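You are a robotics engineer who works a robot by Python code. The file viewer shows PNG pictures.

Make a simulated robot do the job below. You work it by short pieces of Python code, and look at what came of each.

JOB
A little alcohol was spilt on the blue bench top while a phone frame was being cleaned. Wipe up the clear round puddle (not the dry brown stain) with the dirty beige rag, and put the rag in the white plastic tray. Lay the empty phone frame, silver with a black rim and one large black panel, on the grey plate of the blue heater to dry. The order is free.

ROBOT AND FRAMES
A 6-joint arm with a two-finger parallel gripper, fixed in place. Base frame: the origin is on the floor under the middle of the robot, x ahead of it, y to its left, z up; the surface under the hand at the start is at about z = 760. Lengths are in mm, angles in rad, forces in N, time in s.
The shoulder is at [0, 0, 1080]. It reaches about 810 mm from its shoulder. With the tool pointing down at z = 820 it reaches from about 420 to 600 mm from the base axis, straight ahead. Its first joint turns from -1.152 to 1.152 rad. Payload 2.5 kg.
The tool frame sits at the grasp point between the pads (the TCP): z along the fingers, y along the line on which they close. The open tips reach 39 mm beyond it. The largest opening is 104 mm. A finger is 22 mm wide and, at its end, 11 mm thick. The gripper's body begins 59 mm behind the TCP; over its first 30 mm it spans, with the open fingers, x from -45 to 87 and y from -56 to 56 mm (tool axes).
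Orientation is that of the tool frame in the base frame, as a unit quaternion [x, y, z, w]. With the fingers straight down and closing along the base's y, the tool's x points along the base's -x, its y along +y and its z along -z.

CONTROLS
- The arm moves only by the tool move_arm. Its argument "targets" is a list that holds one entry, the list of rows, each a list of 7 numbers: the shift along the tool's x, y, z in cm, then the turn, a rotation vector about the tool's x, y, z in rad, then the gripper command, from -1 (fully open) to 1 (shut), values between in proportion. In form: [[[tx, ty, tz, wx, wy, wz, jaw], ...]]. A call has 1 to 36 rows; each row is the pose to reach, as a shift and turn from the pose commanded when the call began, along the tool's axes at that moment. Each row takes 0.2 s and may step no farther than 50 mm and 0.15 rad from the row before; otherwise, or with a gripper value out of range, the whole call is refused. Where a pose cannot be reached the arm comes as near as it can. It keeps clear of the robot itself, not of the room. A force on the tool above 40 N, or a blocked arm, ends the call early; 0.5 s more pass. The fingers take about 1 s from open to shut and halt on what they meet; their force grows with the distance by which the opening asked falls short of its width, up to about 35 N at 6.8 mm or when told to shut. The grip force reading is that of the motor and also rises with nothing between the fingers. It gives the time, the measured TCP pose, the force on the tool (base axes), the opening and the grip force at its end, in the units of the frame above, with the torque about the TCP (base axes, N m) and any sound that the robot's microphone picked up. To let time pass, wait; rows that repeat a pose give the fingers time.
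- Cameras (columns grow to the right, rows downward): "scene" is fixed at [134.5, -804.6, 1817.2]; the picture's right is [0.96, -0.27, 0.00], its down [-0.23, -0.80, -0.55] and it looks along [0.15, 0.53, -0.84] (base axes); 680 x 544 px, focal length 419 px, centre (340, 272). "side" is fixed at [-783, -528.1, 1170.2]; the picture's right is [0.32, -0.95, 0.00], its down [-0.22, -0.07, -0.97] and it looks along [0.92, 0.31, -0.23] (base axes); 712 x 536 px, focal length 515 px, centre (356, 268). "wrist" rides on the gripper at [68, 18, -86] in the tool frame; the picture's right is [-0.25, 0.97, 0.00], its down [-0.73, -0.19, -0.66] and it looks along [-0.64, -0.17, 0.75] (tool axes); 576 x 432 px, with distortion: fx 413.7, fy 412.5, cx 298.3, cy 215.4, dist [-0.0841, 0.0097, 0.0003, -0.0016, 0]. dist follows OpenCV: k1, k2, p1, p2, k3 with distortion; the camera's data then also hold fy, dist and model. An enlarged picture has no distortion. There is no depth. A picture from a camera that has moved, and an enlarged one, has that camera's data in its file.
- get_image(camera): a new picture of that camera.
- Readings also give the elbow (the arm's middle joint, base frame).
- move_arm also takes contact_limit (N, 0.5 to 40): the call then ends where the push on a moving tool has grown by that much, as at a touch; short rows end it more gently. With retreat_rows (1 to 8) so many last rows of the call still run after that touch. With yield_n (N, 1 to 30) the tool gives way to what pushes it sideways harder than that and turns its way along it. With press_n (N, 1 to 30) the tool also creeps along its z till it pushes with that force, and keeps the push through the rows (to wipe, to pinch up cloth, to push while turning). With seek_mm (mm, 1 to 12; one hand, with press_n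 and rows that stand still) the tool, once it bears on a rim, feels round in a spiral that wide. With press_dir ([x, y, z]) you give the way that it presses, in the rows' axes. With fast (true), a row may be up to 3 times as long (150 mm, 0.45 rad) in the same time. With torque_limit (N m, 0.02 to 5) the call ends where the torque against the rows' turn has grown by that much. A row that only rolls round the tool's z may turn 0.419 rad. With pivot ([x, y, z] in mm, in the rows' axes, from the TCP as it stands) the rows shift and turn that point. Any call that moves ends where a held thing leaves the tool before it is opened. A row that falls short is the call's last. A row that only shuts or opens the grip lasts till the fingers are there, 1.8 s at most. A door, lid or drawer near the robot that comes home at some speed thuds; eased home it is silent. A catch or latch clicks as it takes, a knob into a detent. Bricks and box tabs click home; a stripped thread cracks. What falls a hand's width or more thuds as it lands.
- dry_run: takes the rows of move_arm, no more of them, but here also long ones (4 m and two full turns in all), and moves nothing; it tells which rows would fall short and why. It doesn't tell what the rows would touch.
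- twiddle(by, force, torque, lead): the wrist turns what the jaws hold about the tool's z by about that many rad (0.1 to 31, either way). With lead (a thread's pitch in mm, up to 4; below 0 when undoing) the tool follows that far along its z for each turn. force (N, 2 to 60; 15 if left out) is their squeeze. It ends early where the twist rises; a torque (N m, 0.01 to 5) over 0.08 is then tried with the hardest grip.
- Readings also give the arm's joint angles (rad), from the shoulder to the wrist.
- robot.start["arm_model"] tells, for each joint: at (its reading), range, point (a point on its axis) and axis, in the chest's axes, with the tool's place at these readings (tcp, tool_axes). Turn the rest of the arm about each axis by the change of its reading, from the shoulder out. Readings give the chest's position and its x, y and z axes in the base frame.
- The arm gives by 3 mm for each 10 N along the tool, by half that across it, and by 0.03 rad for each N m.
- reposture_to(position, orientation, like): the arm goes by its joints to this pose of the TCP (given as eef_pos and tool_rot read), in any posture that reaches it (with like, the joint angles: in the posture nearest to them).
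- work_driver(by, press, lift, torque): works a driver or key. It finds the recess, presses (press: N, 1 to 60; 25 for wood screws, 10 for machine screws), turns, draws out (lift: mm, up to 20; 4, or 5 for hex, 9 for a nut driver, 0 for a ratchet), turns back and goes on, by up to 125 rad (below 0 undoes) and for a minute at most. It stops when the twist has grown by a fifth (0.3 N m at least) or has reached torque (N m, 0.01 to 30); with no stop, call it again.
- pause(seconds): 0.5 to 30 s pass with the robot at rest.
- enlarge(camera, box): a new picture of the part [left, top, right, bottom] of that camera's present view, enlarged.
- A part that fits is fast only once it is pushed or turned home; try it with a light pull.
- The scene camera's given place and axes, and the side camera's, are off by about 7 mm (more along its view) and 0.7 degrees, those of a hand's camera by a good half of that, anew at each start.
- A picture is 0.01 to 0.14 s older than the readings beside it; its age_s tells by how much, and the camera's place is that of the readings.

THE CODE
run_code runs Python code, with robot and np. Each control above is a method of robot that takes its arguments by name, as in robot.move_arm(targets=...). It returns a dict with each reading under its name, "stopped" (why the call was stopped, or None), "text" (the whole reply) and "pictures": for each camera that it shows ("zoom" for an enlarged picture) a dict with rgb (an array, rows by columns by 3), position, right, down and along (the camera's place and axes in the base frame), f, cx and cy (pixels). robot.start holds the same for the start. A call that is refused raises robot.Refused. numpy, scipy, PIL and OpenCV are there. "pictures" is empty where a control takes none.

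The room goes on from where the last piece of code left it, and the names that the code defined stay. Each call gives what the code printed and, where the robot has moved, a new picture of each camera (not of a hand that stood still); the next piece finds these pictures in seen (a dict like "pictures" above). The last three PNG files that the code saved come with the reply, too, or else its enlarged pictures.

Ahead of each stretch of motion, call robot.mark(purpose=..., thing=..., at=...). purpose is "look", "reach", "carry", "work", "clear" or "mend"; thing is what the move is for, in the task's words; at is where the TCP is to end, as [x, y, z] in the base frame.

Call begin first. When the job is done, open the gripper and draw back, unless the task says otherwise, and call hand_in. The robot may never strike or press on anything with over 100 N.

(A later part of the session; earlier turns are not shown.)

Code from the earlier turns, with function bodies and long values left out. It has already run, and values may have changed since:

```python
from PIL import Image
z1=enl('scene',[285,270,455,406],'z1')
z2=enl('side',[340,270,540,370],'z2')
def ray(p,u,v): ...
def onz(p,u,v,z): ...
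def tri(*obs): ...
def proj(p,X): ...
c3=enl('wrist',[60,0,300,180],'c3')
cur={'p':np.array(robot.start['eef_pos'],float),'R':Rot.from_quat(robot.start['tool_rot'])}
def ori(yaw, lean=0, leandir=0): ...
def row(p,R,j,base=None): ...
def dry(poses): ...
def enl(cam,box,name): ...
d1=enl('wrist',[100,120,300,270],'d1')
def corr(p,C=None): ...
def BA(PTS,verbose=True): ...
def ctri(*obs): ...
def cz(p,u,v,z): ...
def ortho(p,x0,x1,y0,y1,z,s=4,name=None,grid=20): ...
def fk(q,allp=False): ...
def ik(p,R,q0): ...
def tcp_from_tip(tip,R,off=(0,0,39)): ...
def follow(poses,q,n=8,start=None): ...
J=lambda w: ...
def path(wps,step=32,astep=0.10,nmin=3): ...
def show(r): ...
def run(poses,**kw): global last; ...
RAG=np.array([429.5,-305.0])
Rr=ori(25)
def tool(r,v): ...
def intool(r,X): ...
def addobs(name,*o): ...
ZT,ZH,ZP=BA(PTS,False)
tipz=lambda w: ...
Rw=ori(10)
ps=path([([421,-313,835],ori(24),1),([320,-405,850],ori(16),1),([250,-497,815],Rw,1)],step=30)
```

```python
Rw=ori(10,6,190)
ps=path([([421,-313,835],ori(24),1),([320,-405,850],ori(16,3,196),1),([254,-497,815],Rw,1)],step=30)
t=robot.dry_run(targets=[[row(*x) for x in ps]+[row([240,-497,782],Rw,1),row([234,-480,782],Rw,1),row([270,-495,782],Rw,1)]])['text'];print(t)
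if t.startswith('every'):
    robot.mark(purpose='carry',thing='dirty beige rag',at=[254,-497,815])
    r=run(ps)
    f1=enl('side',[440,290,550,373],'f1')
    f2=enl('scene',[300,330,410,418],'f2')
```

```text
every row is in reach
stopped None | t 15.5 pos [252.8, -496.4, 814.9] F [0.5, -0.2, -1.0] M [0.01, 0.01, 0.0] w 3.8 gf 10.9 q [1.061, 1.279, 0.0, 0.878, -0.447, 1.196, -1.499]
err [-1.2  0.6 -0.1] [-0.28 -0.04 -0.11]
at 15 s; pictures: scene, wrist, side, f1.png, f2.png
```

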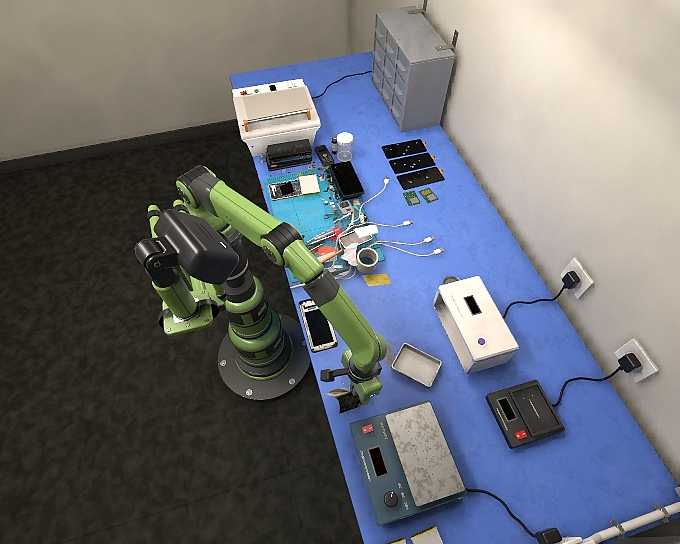

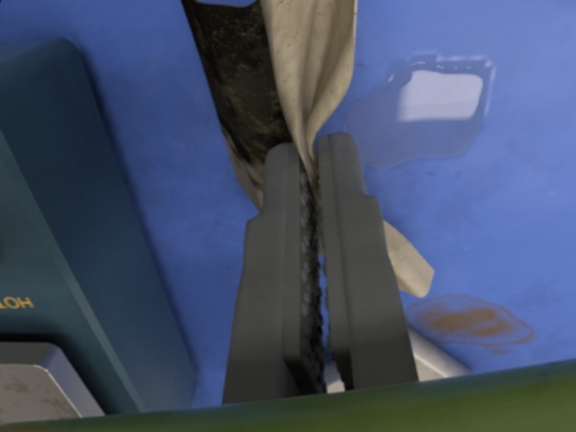

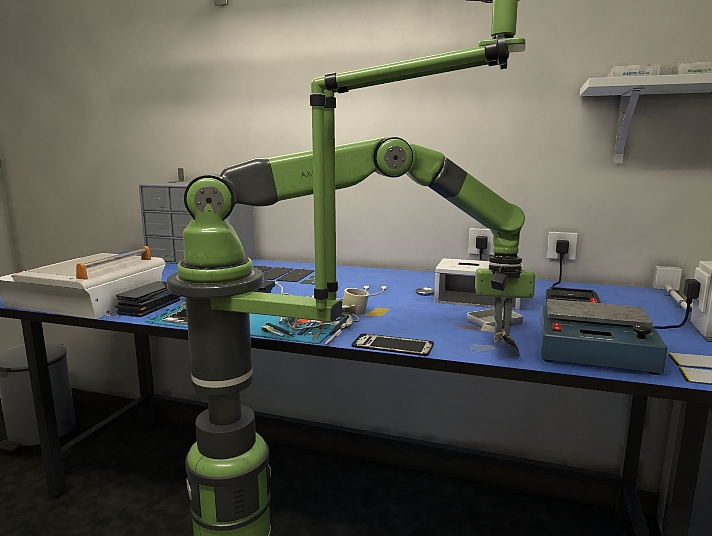

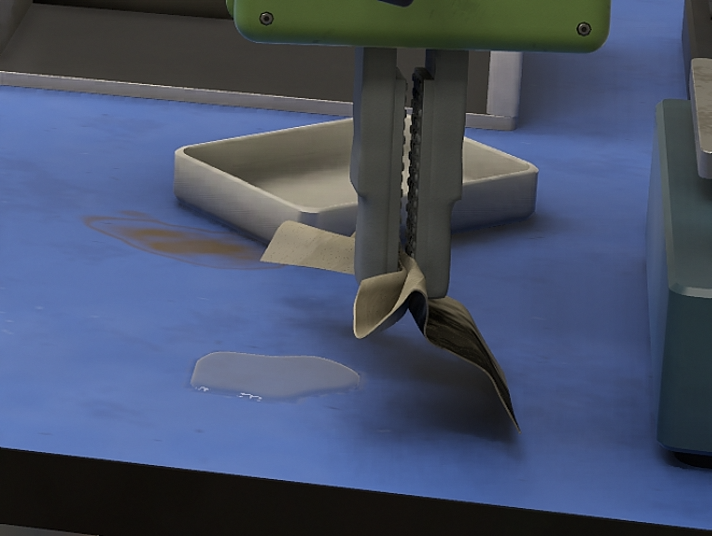

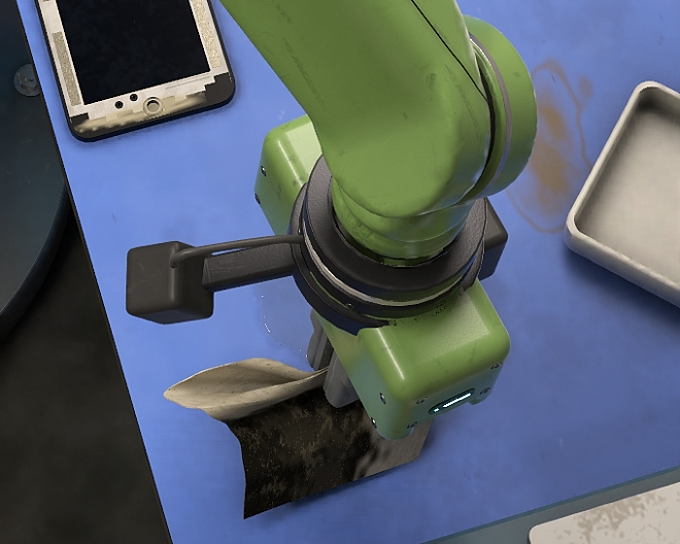

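```python
robot.mark(purpose='work',thing='clear round puddle',at=[251,-418,783])
r=run([([x,y,z],Rw,1) for x,y,z in ((254,-495,811),(253,-491,803),(252,-487,794),(251.5,-484,787.5),(251,-483,784))])
n=30
ps=[([251,-483,784],Rw,1)]+[([251+13*np.sin(2*np.pi*i/10),-483+65*i/n,784],Rw,1) for i in range(1,n+1)]
r=run(ps,press_n=4)
f1=enl('side',[420,290,530,373],'f1')
f2=enl('scene',[300,330,410,418],'f2')
```

```text
stopped None | t 16.9 pos [252.9, -483.0, 785.0] F [0.4, 1.0, 2.5] M [-0.02, -0.02, 0.01] w 3.8 gf 11.3 q [1.051, 1.293, 0.0, 0.969, -0.415, 1.07, -1.433]
err [1.9 0.  1. ] [-0.28 -0.04 -0.11]
time: 23.5
eef_pos: [251.1, -418.4, 784.4]
tool_rot: [-0.086, 0.995, -0.004, -0.052]
contact_force: [-2.1, -0.2, 5.4]
moment: [-0.02, -0.01, -0.01]
grip_width: 3.8
finger_force: 10.8
joint angles: [0.991, 1.145, 0.0, 1.353, -0.358, 0.803, -1.257]
elbow: [167.7, -260.5, 1189.7]
joints allow a turn about the tool's z of: [4.189, -1.745]
chest position: [-0.1, 0.1, 1079.0]
chest axes: [[1.0, 0.0, 0.0001], [0.0, 1.0, -0.0001], [-0.0001, 0.0001, 1.0]]
at 24 s; pictures: scene, wrist, side, f1.png, f2.png
```

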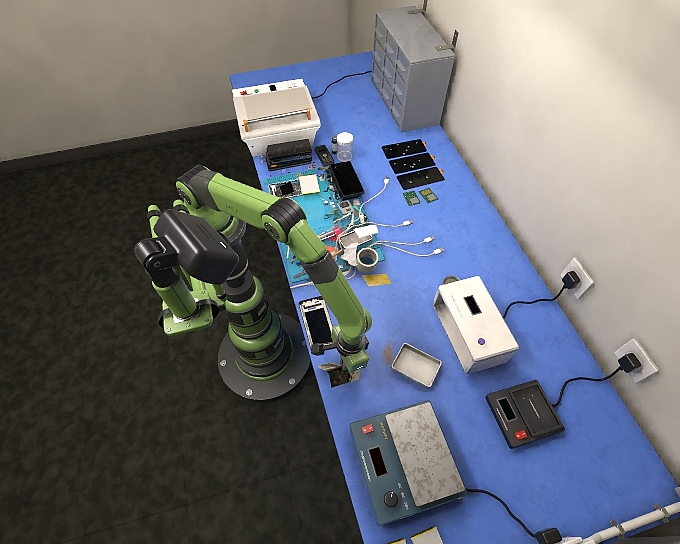

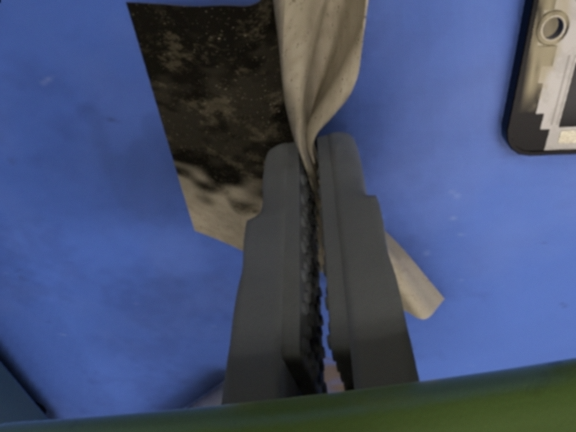

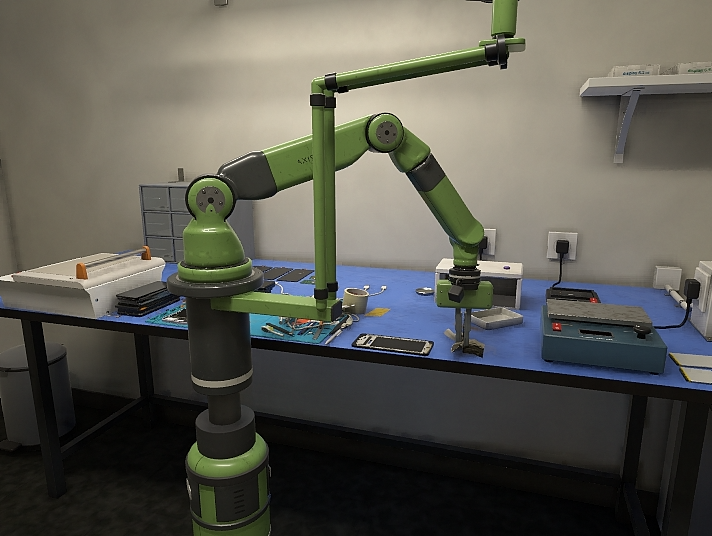

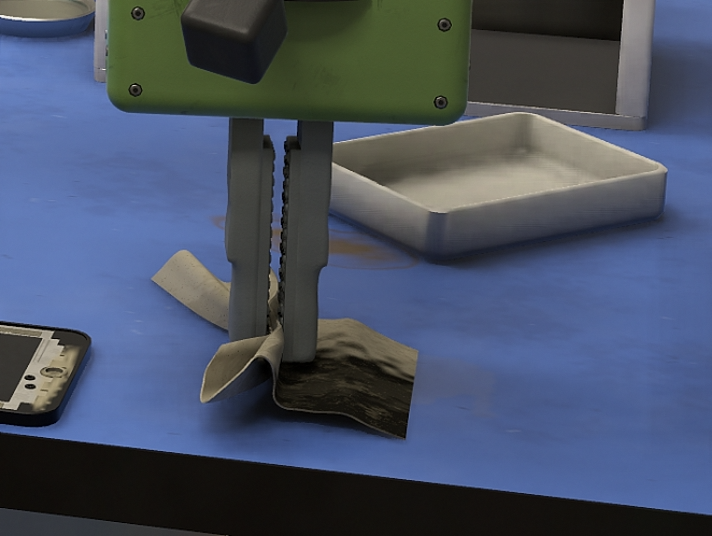

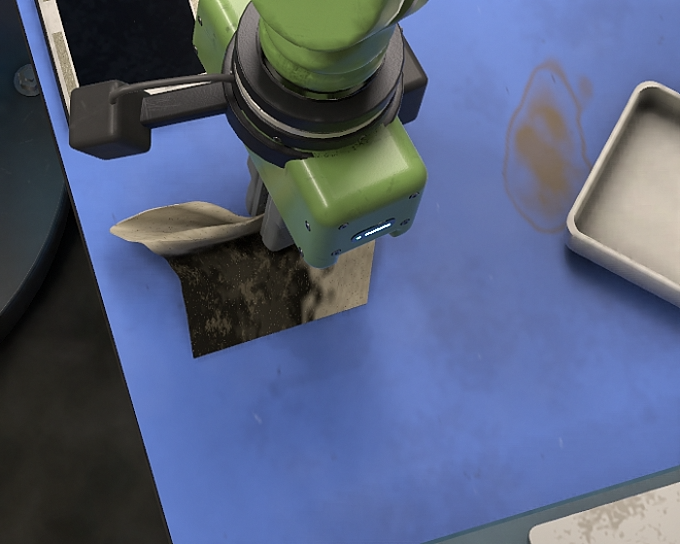

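```python
def avg(cam,box,n=4):
    ps=[robot.enlarge(camera=cam,box=box)['pictures']['zoom'] for i in range(n)]
    p=dict(ps[0],cam=cam);p['rgb']=np.mean([x['rgb'] for x in ps],0).round().astype('u1');return p
def enh(im,g=4):
    m=np.median(im.reshape(-1,3),0);return np.clip((im-m)*g+128,0,255).astype('u1')
h1=avg('scene',[320,355,390,411],1);h2=avg('side',[450,325,520,378],1);h3=avg('wrist',[0,20,260,215],1)
ims=[ortho(p,205,295,-510,-420,ZT,4,grid=0) for p in (h1,h2,h3)]
ims0=[ortho(p,205,295,-510,-420,ZT,4,grid=0) for p in (z1,z2,c3)]
Image.fromarray(np.vstack([np.hstack([enh(i) for i in ims0]),np.hstack([enh(i) for i in ims]),np.hstack(ims)])).save('o1.png')
```

```text
at 24 s; pictures: o1.png
```

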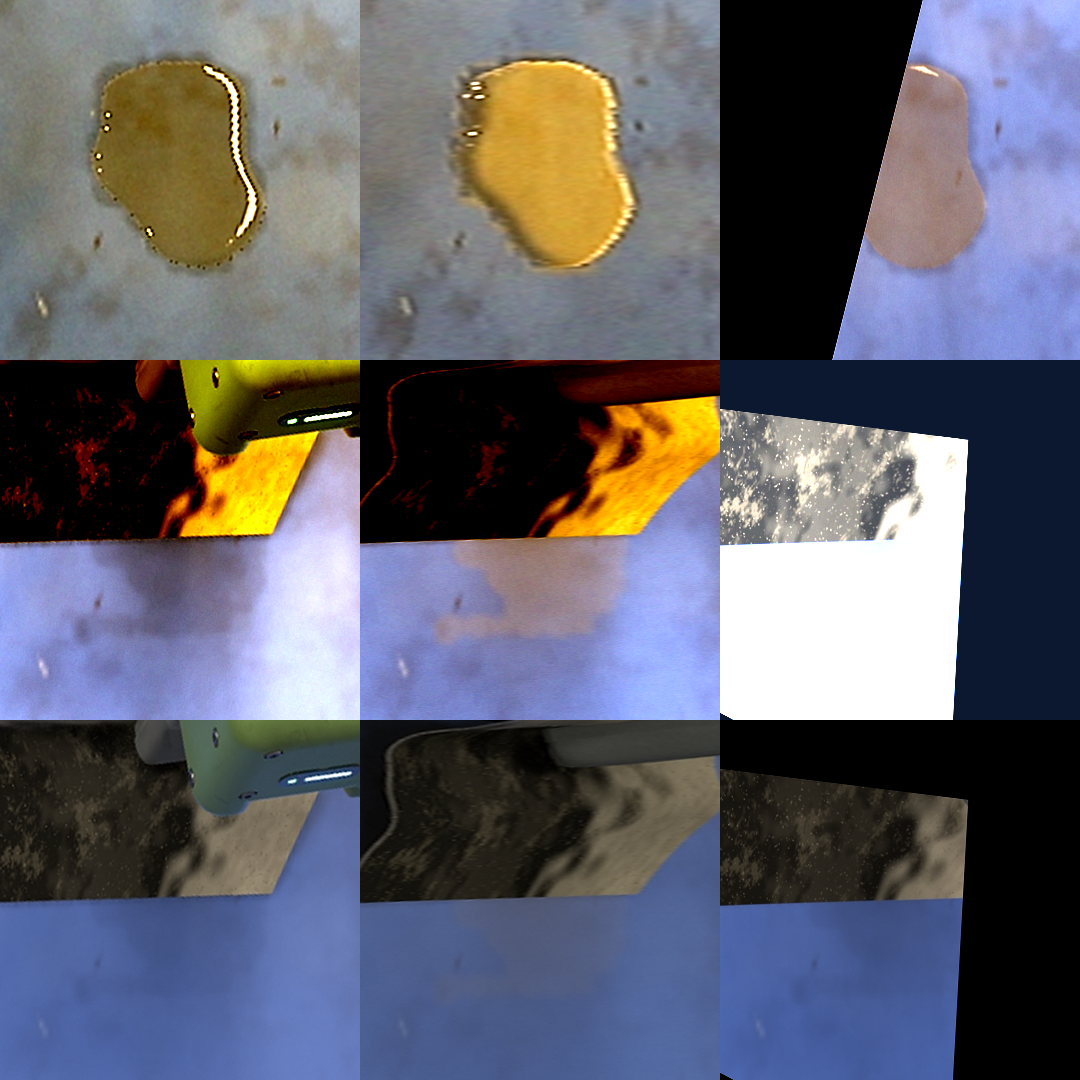

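```python
cur['R']=Rw;cur['p']=np.array([251,-418,783.2])
robot.mark(purpose='work',thing='clear round puddle',at=[251,-412,783])
n=25
ps=[([251+15*np.sin(2*np.pi*i/10),-418-70*i/n,783.2],Rw,1) for i in range(1,n+1)]
r=run(ps,press_n=4)
cur['R']=Rw;cur['p']=np.array(ps[-1][0])
ps=[([251-15*np.sin(2*np.pi*i/10),-488+76*(i/n)**1.25,783.2],Rw,1) for i in range(1,n+1)]
if not r['stopped']: r=run(ps,press_n=4)
f1=enl('side',[420,290,530,373],'f1')
h1=avg('scene',[320,355,390,411],1);h2=avg('side',[450,325,520,378],1);h3=avg('wrist',[0,20,260,215],1)
ims2=[ortho(p,205,295,-510,-420,ZT,4,grid=0) for p in (h1,h2,h3)]
def enh(im,g=4):
    m=np.median(im[-100:,:200].reshape(-1,3),0);return np.clip((im-m)*g+128,0,255).astype('u1')
Image.fromarray(np.vstack([np.hstack([enh(i) for i in ims]),np.hstack([enh(i) for i in ims2])])).save('o1.png')
```

```text
time: 28.9
eef_pos: [253.3, -488.9, 784.8]
tool_rot: [-0.088, 0.995, -0.004, -0.05]
contact_force: [0.6, 0.3, 4.1]
moment: [0.0, -0.04, 0.03]
grip_width: 3.8
finger_force: 10.6
joint angles: [1.058, 1.316, 0.0, 0.92, -0.415, 1.107, -1.461]
elbow: [158.3, -284.0, 1138.9]
joints allow a turn about the tool's z of: [4.363, -1.571]
chest position: [0.0, 0.1, 1079.0]
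chest axes: [[1.0, 0.0, 0.0], [0.0, 1.0, 0.0], [0.0, 0.0, 1.0]]
time: 34.3
eef_pos: [250.8, -411.7, 785.3]
tool_rot: [-0.087, 0.995, -0.005, -0.052]
contact_force: [-1.9, -0.4, 5.6]
moment: [-0.04, -0.02, 0.0]
grip_width: 3.8
finger_force: 10.8
joint angles: [0.984, 1.134, 0.0, 1.382, -0.356, 0.782, -1.239]
elbow: [174.1, -258.6, 1196.6]
joints allow a turn about the tool's z of: [4.189, -1.745]
chest position: [-0.1, 0.0, 1079.0]
chest axes: [[1.0, 0.0, 0.0001], [0.0, 1.0, 0.0], [-0.0001, 0.0, 1.0]]
at 34 s; pictures: scene, wrist, side, f1.png, o1.png
```

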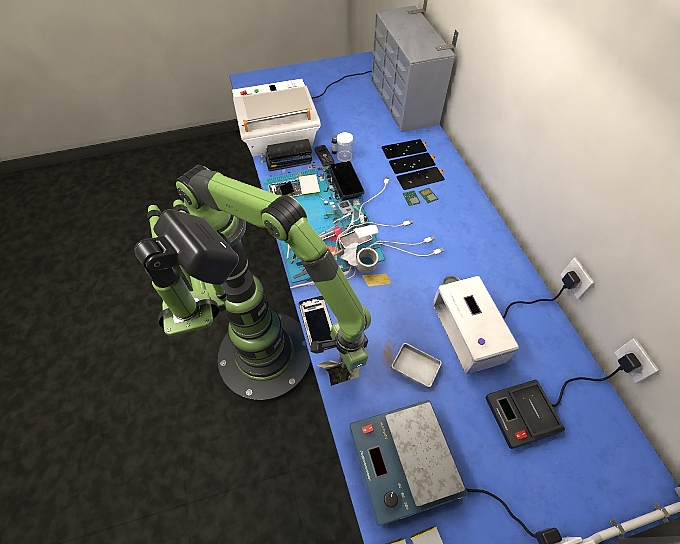

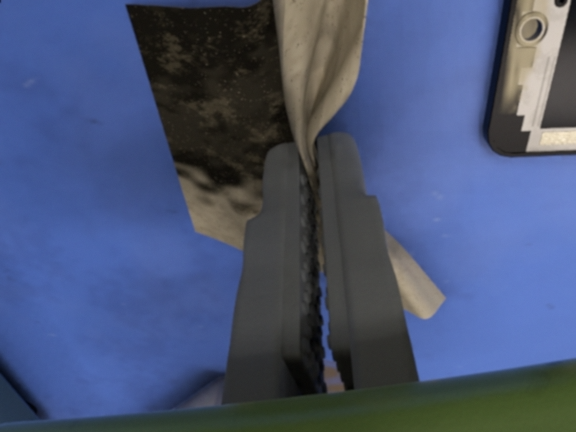

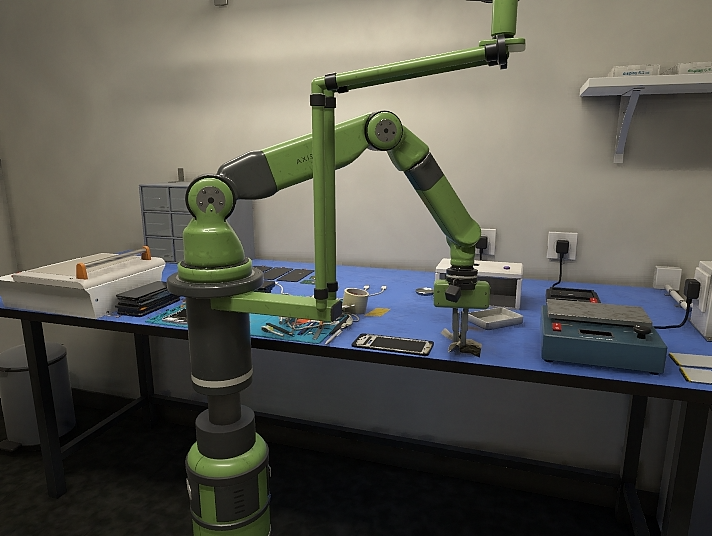

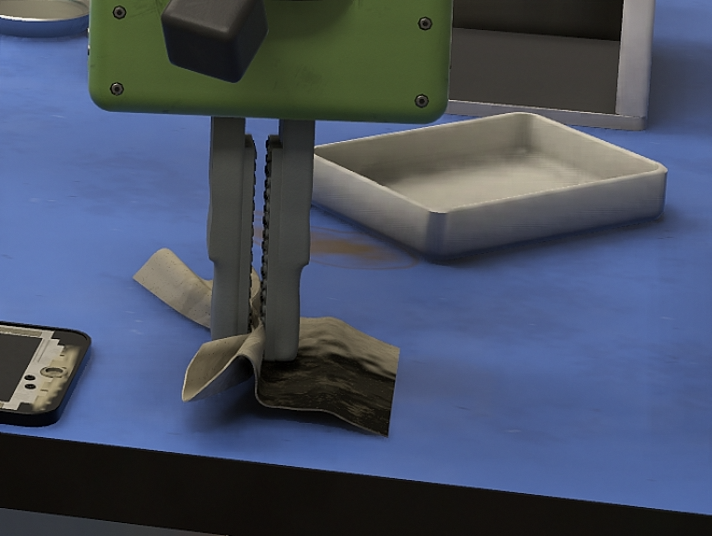

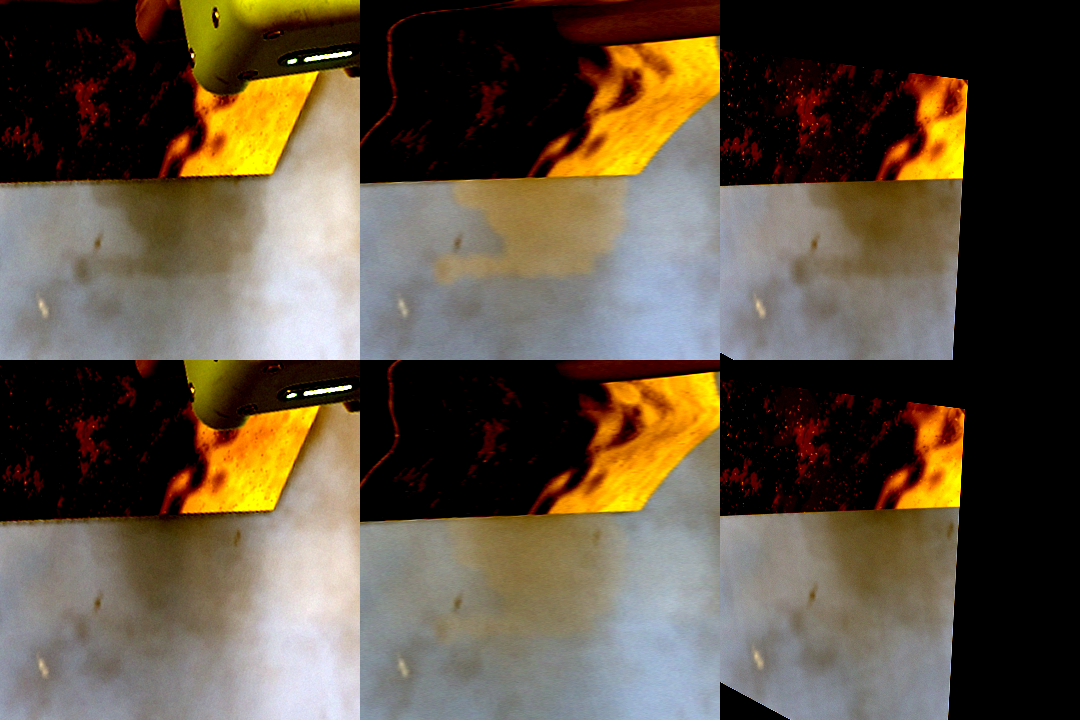

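```python
cur['R']=Rw;cur['p']=np.array([251,-412,783.8])
TC=np.mean([ctri((z1,477,294),(z2,453,244),(d1,517,212))[0],ctri((z1,427,388),(z2,526,278),(d1,284,101))[0],ctri((z1,626,368),(z2,576,223),(d1,367,409))[0],ctri((z1,580,468),(z2,652,253))[0]],0);print(TC)
ea=np.array([np.cos(np.radians(-46)),np.sin(np.radians(-46)),0]);eb=np.array([-ea[1],ea[0],0])
Rt=ori(-46,21,-46)
def traypose(a,b,z,R=Rt): return tcp_from_tip(np.r_[TC[:2],z]+a*ea+b*eb,R,(0,0,20.8))
goal=traypose(25,3,812)
ps=path([([258,-415,828],ori(7,5,195),1),([345,-450,858],ori(-22,8,-55),1),(traypose(20,3,830),ori(-45,20,-46),1),(goal,Rt,1)],step=30);print(len(ps))
t=robot.dry_run(targets=[[row(*x) for x in ps]+[row(traypose(25,3,785),Rt,1),row(traypose(12,1,773),Rt,1)]])['text'];print(t)
if t.startswith('every'):
    robot.mark(purpose='carry',thing='dirty beige rag',at=list(traypose(12,1,774)))
    r=run(ps)
    f1=enl('side',[440,270,550,353],'f1')
    f2=enl('scene',[365,320,465,400],'f2')
    h1=avg('scene',[310,345,400,417],1);h2=avg('side',[440,315,530,383],1)
    ims3=[ortho(p,190,310,-520,-390,ZT,3.5,grid=0) for p in (h1,h2)]
    Image.fromarray(np.vstack([np.hstack(ims3),np.hstack([enh(i) for i in ims3])])).save('o1.png')
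```

```text
[ 424.04 -474.04  779.5 ]
15
every row is in reach
stopped None | t 37.8 pos [439.2, -484.6, 830.3] F [0.1, 0.6, -0.5] M [0.02, -0.01, 0.03] w 3.8 gf 10.8 q [0.84, 1.349, 0.0, 0.707, -0.199, 0.838, -0.269]
err [ 0.81 -0.02 -1.12] [0.05 0.07 0.01]
at 38 s; pictures: scene, wrist, side, f1.png, f2.png, o1.png
```

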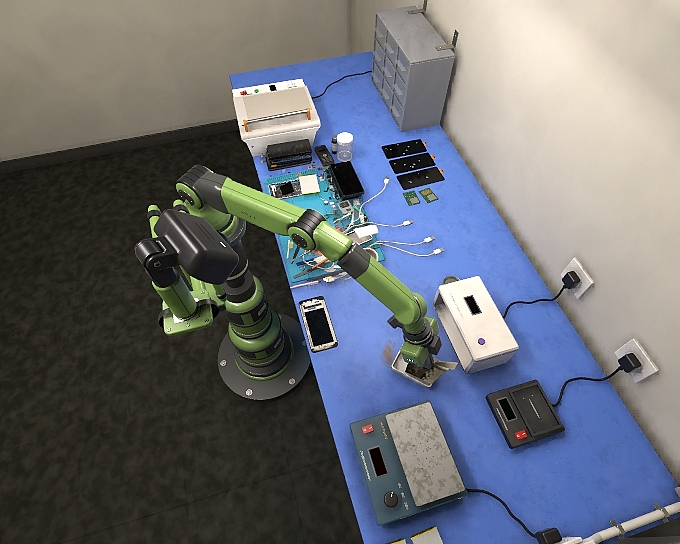

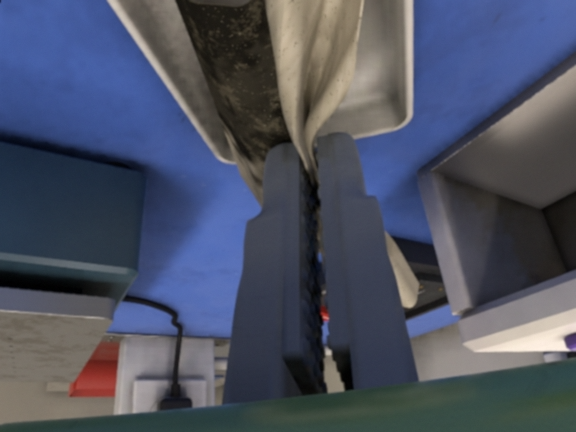

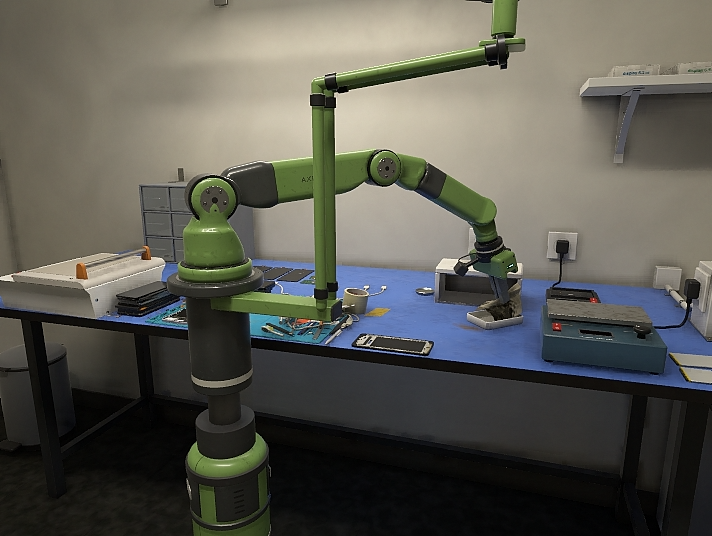

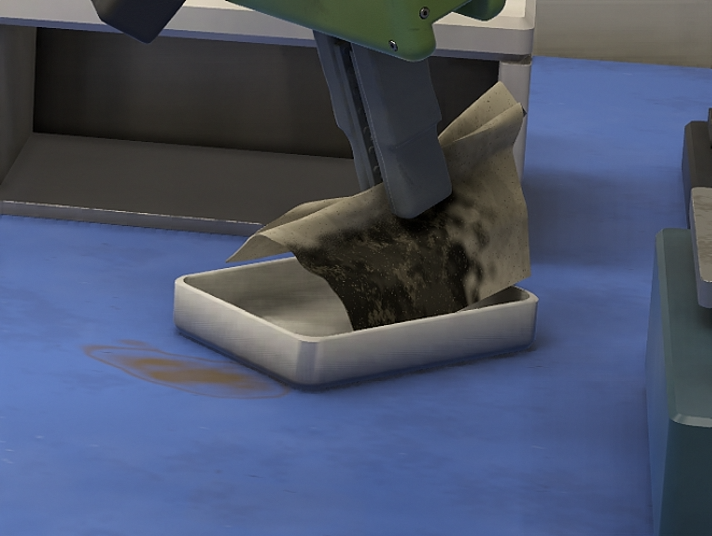

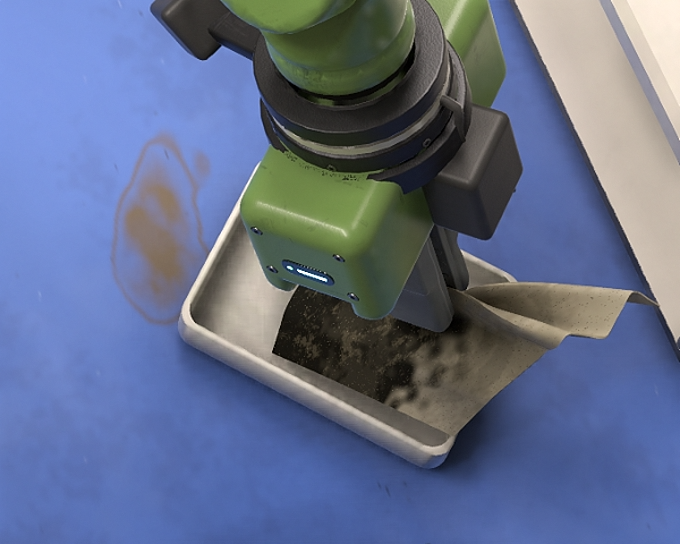

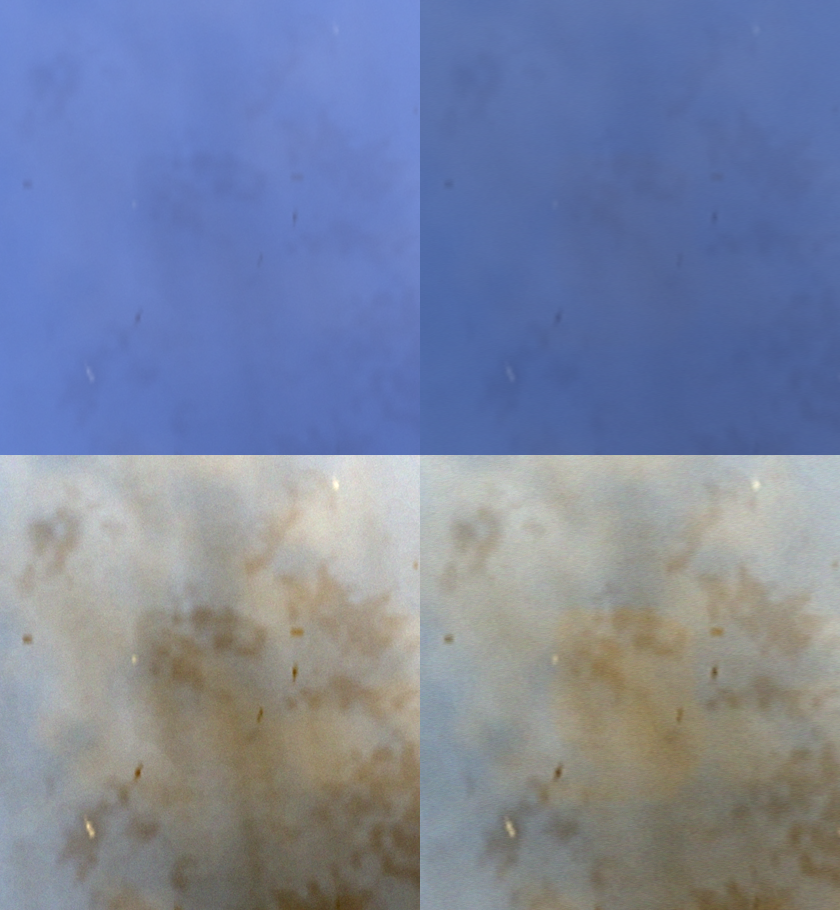

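```python
def tc(X): d=np.array(X)-TC;return np.array([d@ea,d@eb,X[2]])
W2=dict(seen['wrist'],cam='wrist')
for n,o in dict(dark=((f2,273,352),(f1,354,332)),corner2=((f2,452,436),(f1,530,277)),farr2=((f2,568,334),(f1,521,104)),farr1=((f2,634,291),(f1,501,82))).items():
    X,e=ctri(*o);print(n,tc(X),e)
o,d=ray(corr(f1),226,261)
for b in (5,10,15,20):
    s=(b-(o-TC)@eb)/(d@eb);print('near tip',tc(o+s*d))
for u,v in ((180,322),(436,459)): print(tc(cz(f2,u,v,779.5)))
for u,v in ((477,293),(426,390),(580,471),(627,367),(450,340),(604,420),(552,328),(500,430)): print(tc(cz(z1,u,v,779.5)))
```

```text
dark [-20.04 -27.47 772.97] [3.26 3.26]
corner2 [ 53.23 -31.42 785.44] [0.08 0.08]
farr2 [ 73.54   0.94 840.58] [0.28 0.28]
farr1 [ 87.98  27.31 841.08] [0.34 0.34]
near tip [-56.62   5.   796.76]
near tip [-52.55  10.   794.72]
near tip [-48.48  15.   792.68]
near tip [-44.42  20.   790.64]
[-53.04 -39.49 779.5 ]
[ 51.7  -40.03 779.5 ]
[-53.01  37.46 779.5 ]
[-52.8  -39.81 779.5 ]
[ 53.87 -39.53 779.5 ]
[ 53.13  38.68 779.5 ]
[-54.2   -1.37 779.5 ]
[ 54.03  -1.56 779.5 ]
[  0.2   39.36 779.5 ]
[ -0.5  -40.31 779.5 ]
at 38 s; pictures: none, as the robot has not moved
```

```python
seq=[(26,3,808,21),(27,3,801,21),(27,3,794,21),(26,3,788,21),(22,2.5,783,20),(17,2,779,19),(13,1.5,775.5,18),(11,1,773.5,17),(10.5,1,773,17)]
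ps=[(traypose(a,b,z,ori(-46,L,-46)),ori(-46,L,-46),1) for a,b,z,L in seq]
t=robot.dry_run(targets=[[row(*x) for x in ps]])['text'];print(t)
if t.startswith('every'):
    robot.mark(purpose='carry',thing='dirty beige rag',at=list(ps[-1][0]))
    r=run(ps,contact_limit=5)
    f1=enl('side',[450,280,540,348],'f1')
    f2=enl('scene',[375,325,465,397],'f2')
```

```text
every row is in reach
stopped None | t 40.2 pos [427.2, -476.7, 792.3] F [0.7, 0.1, -0.6] M [0.03, 0.01, 0.02] w 3.8 gf 10.7 q [0.843, 1.426, 0.0, 0.658, -0.218, 0.887, -0.284]
err [-0.63 -0.17 -0.59] [-0.06  0.04  0.28]
at 40 s; pictures: scene, wrist, side, f1.png, f2.png
```

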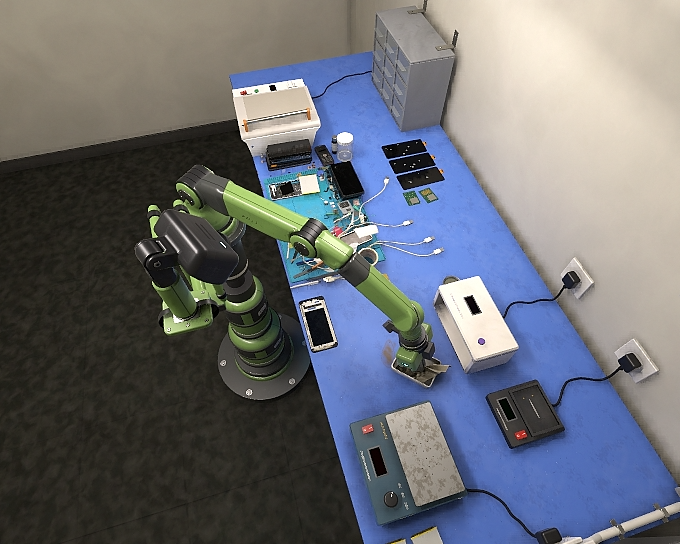

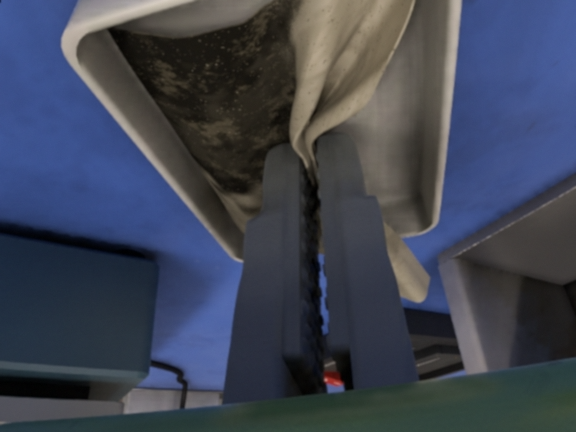

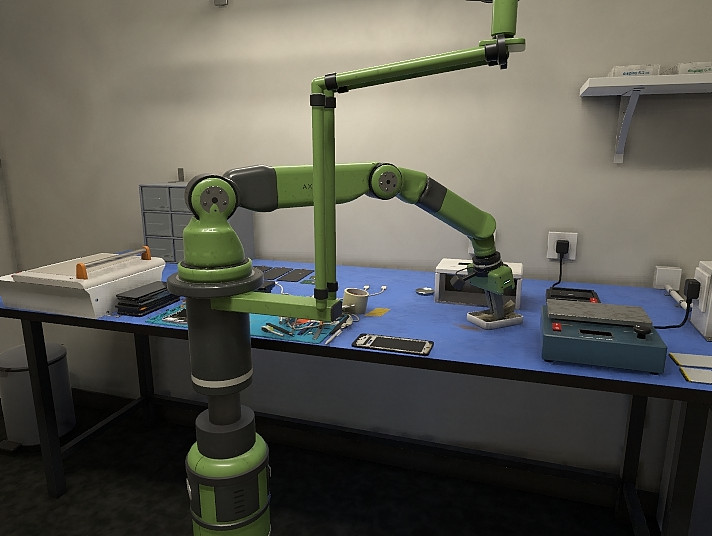

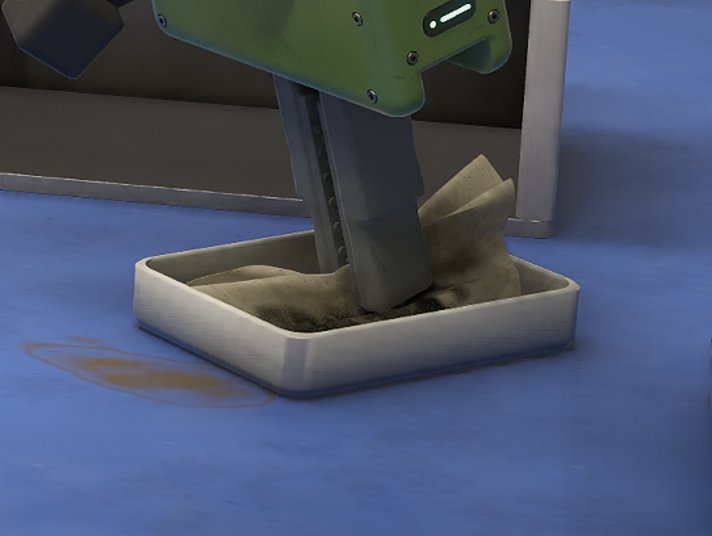

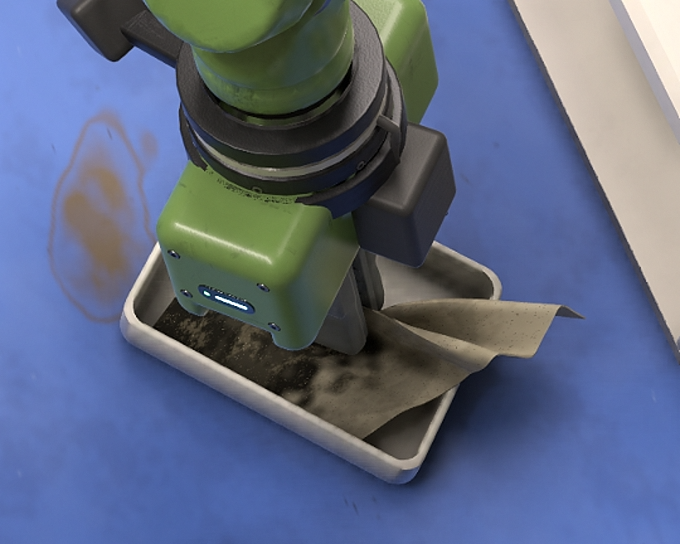

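```python
for u,v in ((123,315),(406,474),(499,282)): print(tc(cz(f2,u,v,779.5)))
for n,o in dict(farr2=((f2,497,354),(f1,510,179)),farr1=((f2,560,305),(f1,482,155))).items():
    X,e=ctri(*o);print(n,tc(X),e)
```

```text
[-54.27 -38.13 779.5 ]
[ 51.09 -41.05 779.5 ]
[ 52.12  36.33 779.5 ]
farr2 [ 60.83   3.29 799.89] [0.01 0.01]
farr1 [ 72.85  29.54 799.03] [0.47 0.47]
at 40 s; pictures: none, as the robot has not moved
```

```python
seq=[(8,1,772.6,16.5),(4.5,1.5,772.2,15.7),(1,2,771.8,14.8),(-1.5,2,771.5,14)]
ps=[(traypose(a,b,z,ori(-46,L,-46)),ori(-46,L,-46),1) for a,b,z,L in seq]
t=robot.dry_run(targets=[[row(*x) for x in ps]])['text'];print(t)
if t.startswith('every'):
    robot.mark(purpose='carry',thing='dirty beige rag',at=list(ps[-1][0]))
    r=run(ps,contact_limit=4)
    f1=enl('side',[450,280,540,348],'f1')
    f2=enl('scene',[375,325,465,397],'f2')
```

```text
every row is in reach
stopped None | t 41.5 pos [421.2, -468.6, 791.0] F [0.6, -0.4, 1.2] M [0.01, 0.0, 0.02] w 3.8 gf 10.4 q [0.84, 1.419, 0.0, 0.67, -0.239, 0.939, -0.297]
err [ 0.25 -0.64 -0.68] [-0.2  -0.01  0.19]
at 42 s; pictures: scene, wrist, side, f1.png, f2.png
```

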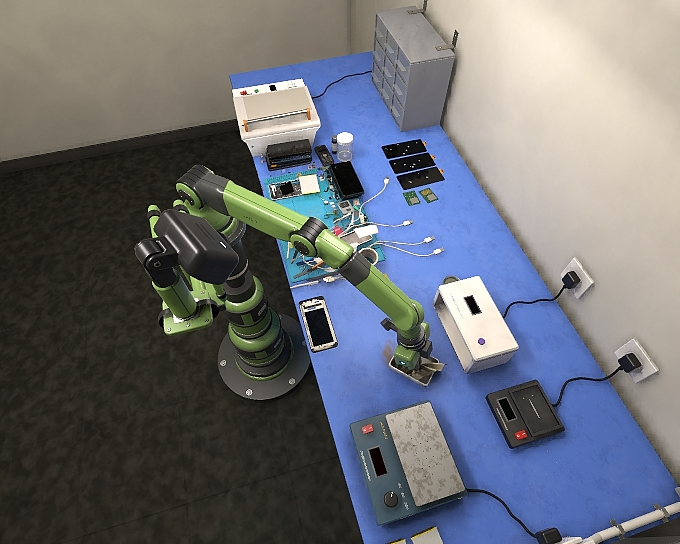

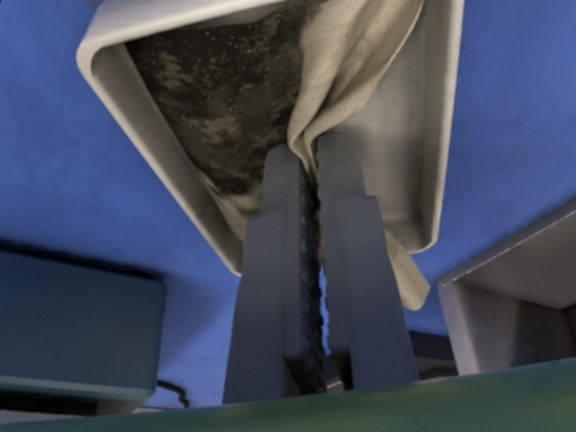

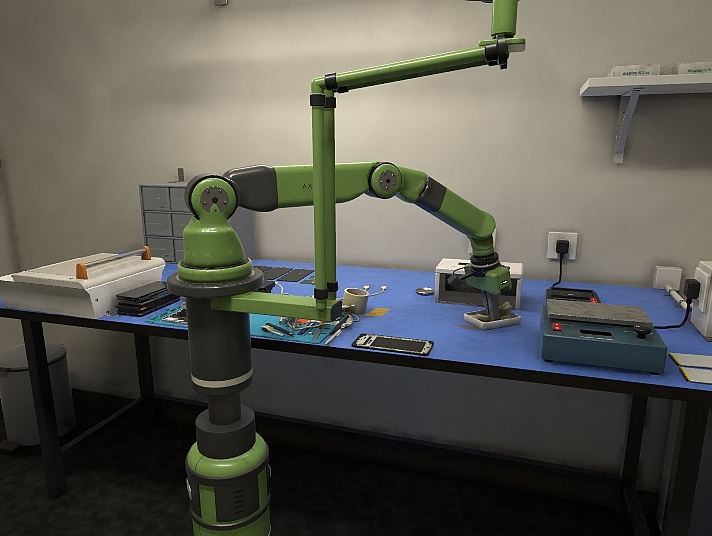

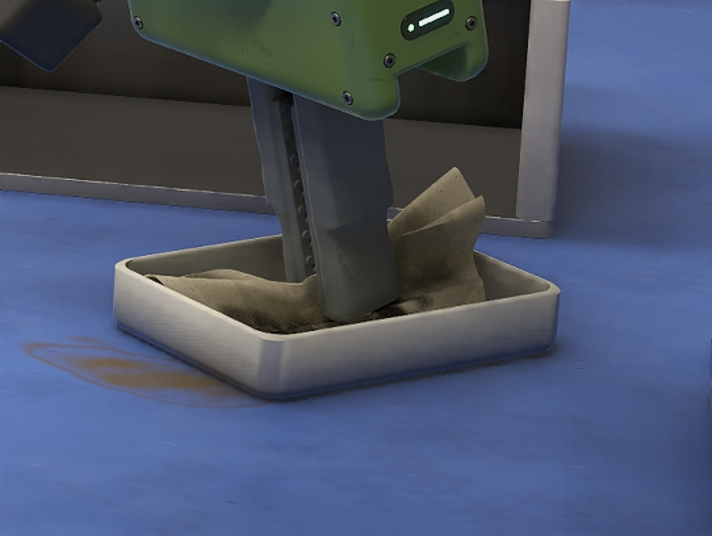

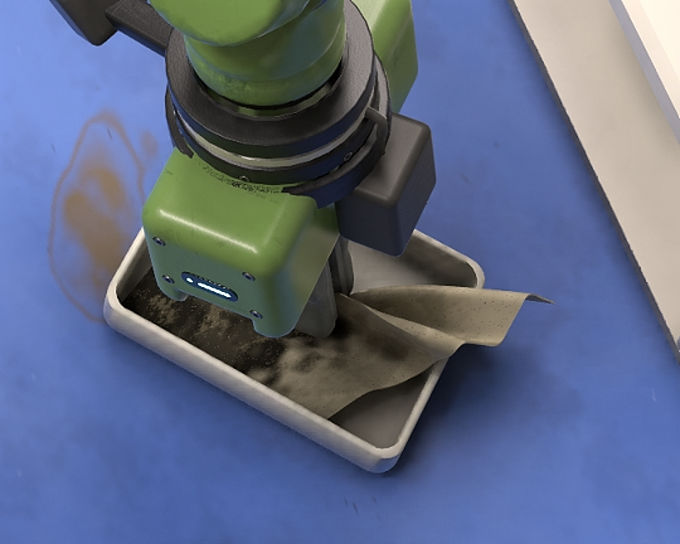

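```python
R=cur['R'];p=cur['p'].copy();up=-R.apply([0,0,1])
robot.mark(purpose='clear',thing='dirty beige rag',at=list(p+up*75))
r=run([(p+up*3,R,J(20)),(p+up*7,R,J(38)),(p+up*14,R,J(38)),(p+up*28,R,J(38)),(p+up*48,R,J(38)),(p+up*66,R,J(38)),(p+up*75,R,J(38))])
f1=enl('side',[450,280,540,348],'f1')
f2=enl('scene',[375,325,465,397],'f2')
```

```text
stopped None | t 43.3 pos [409.6, -454.6, 864.5] F [0.4, -0.3, 0.1] M [0.01, 0.01, 0.0] w 37.5 gf 0.0 q [0.841, 1.175, 0.0, 0.937, -0.229, 0.909, -0.29]
err [1.26 0.3  0.05] [-0.2  -0.01  0.19]
at 43 s; pictures: scene, wrist, side, f1.png, f2.png
```

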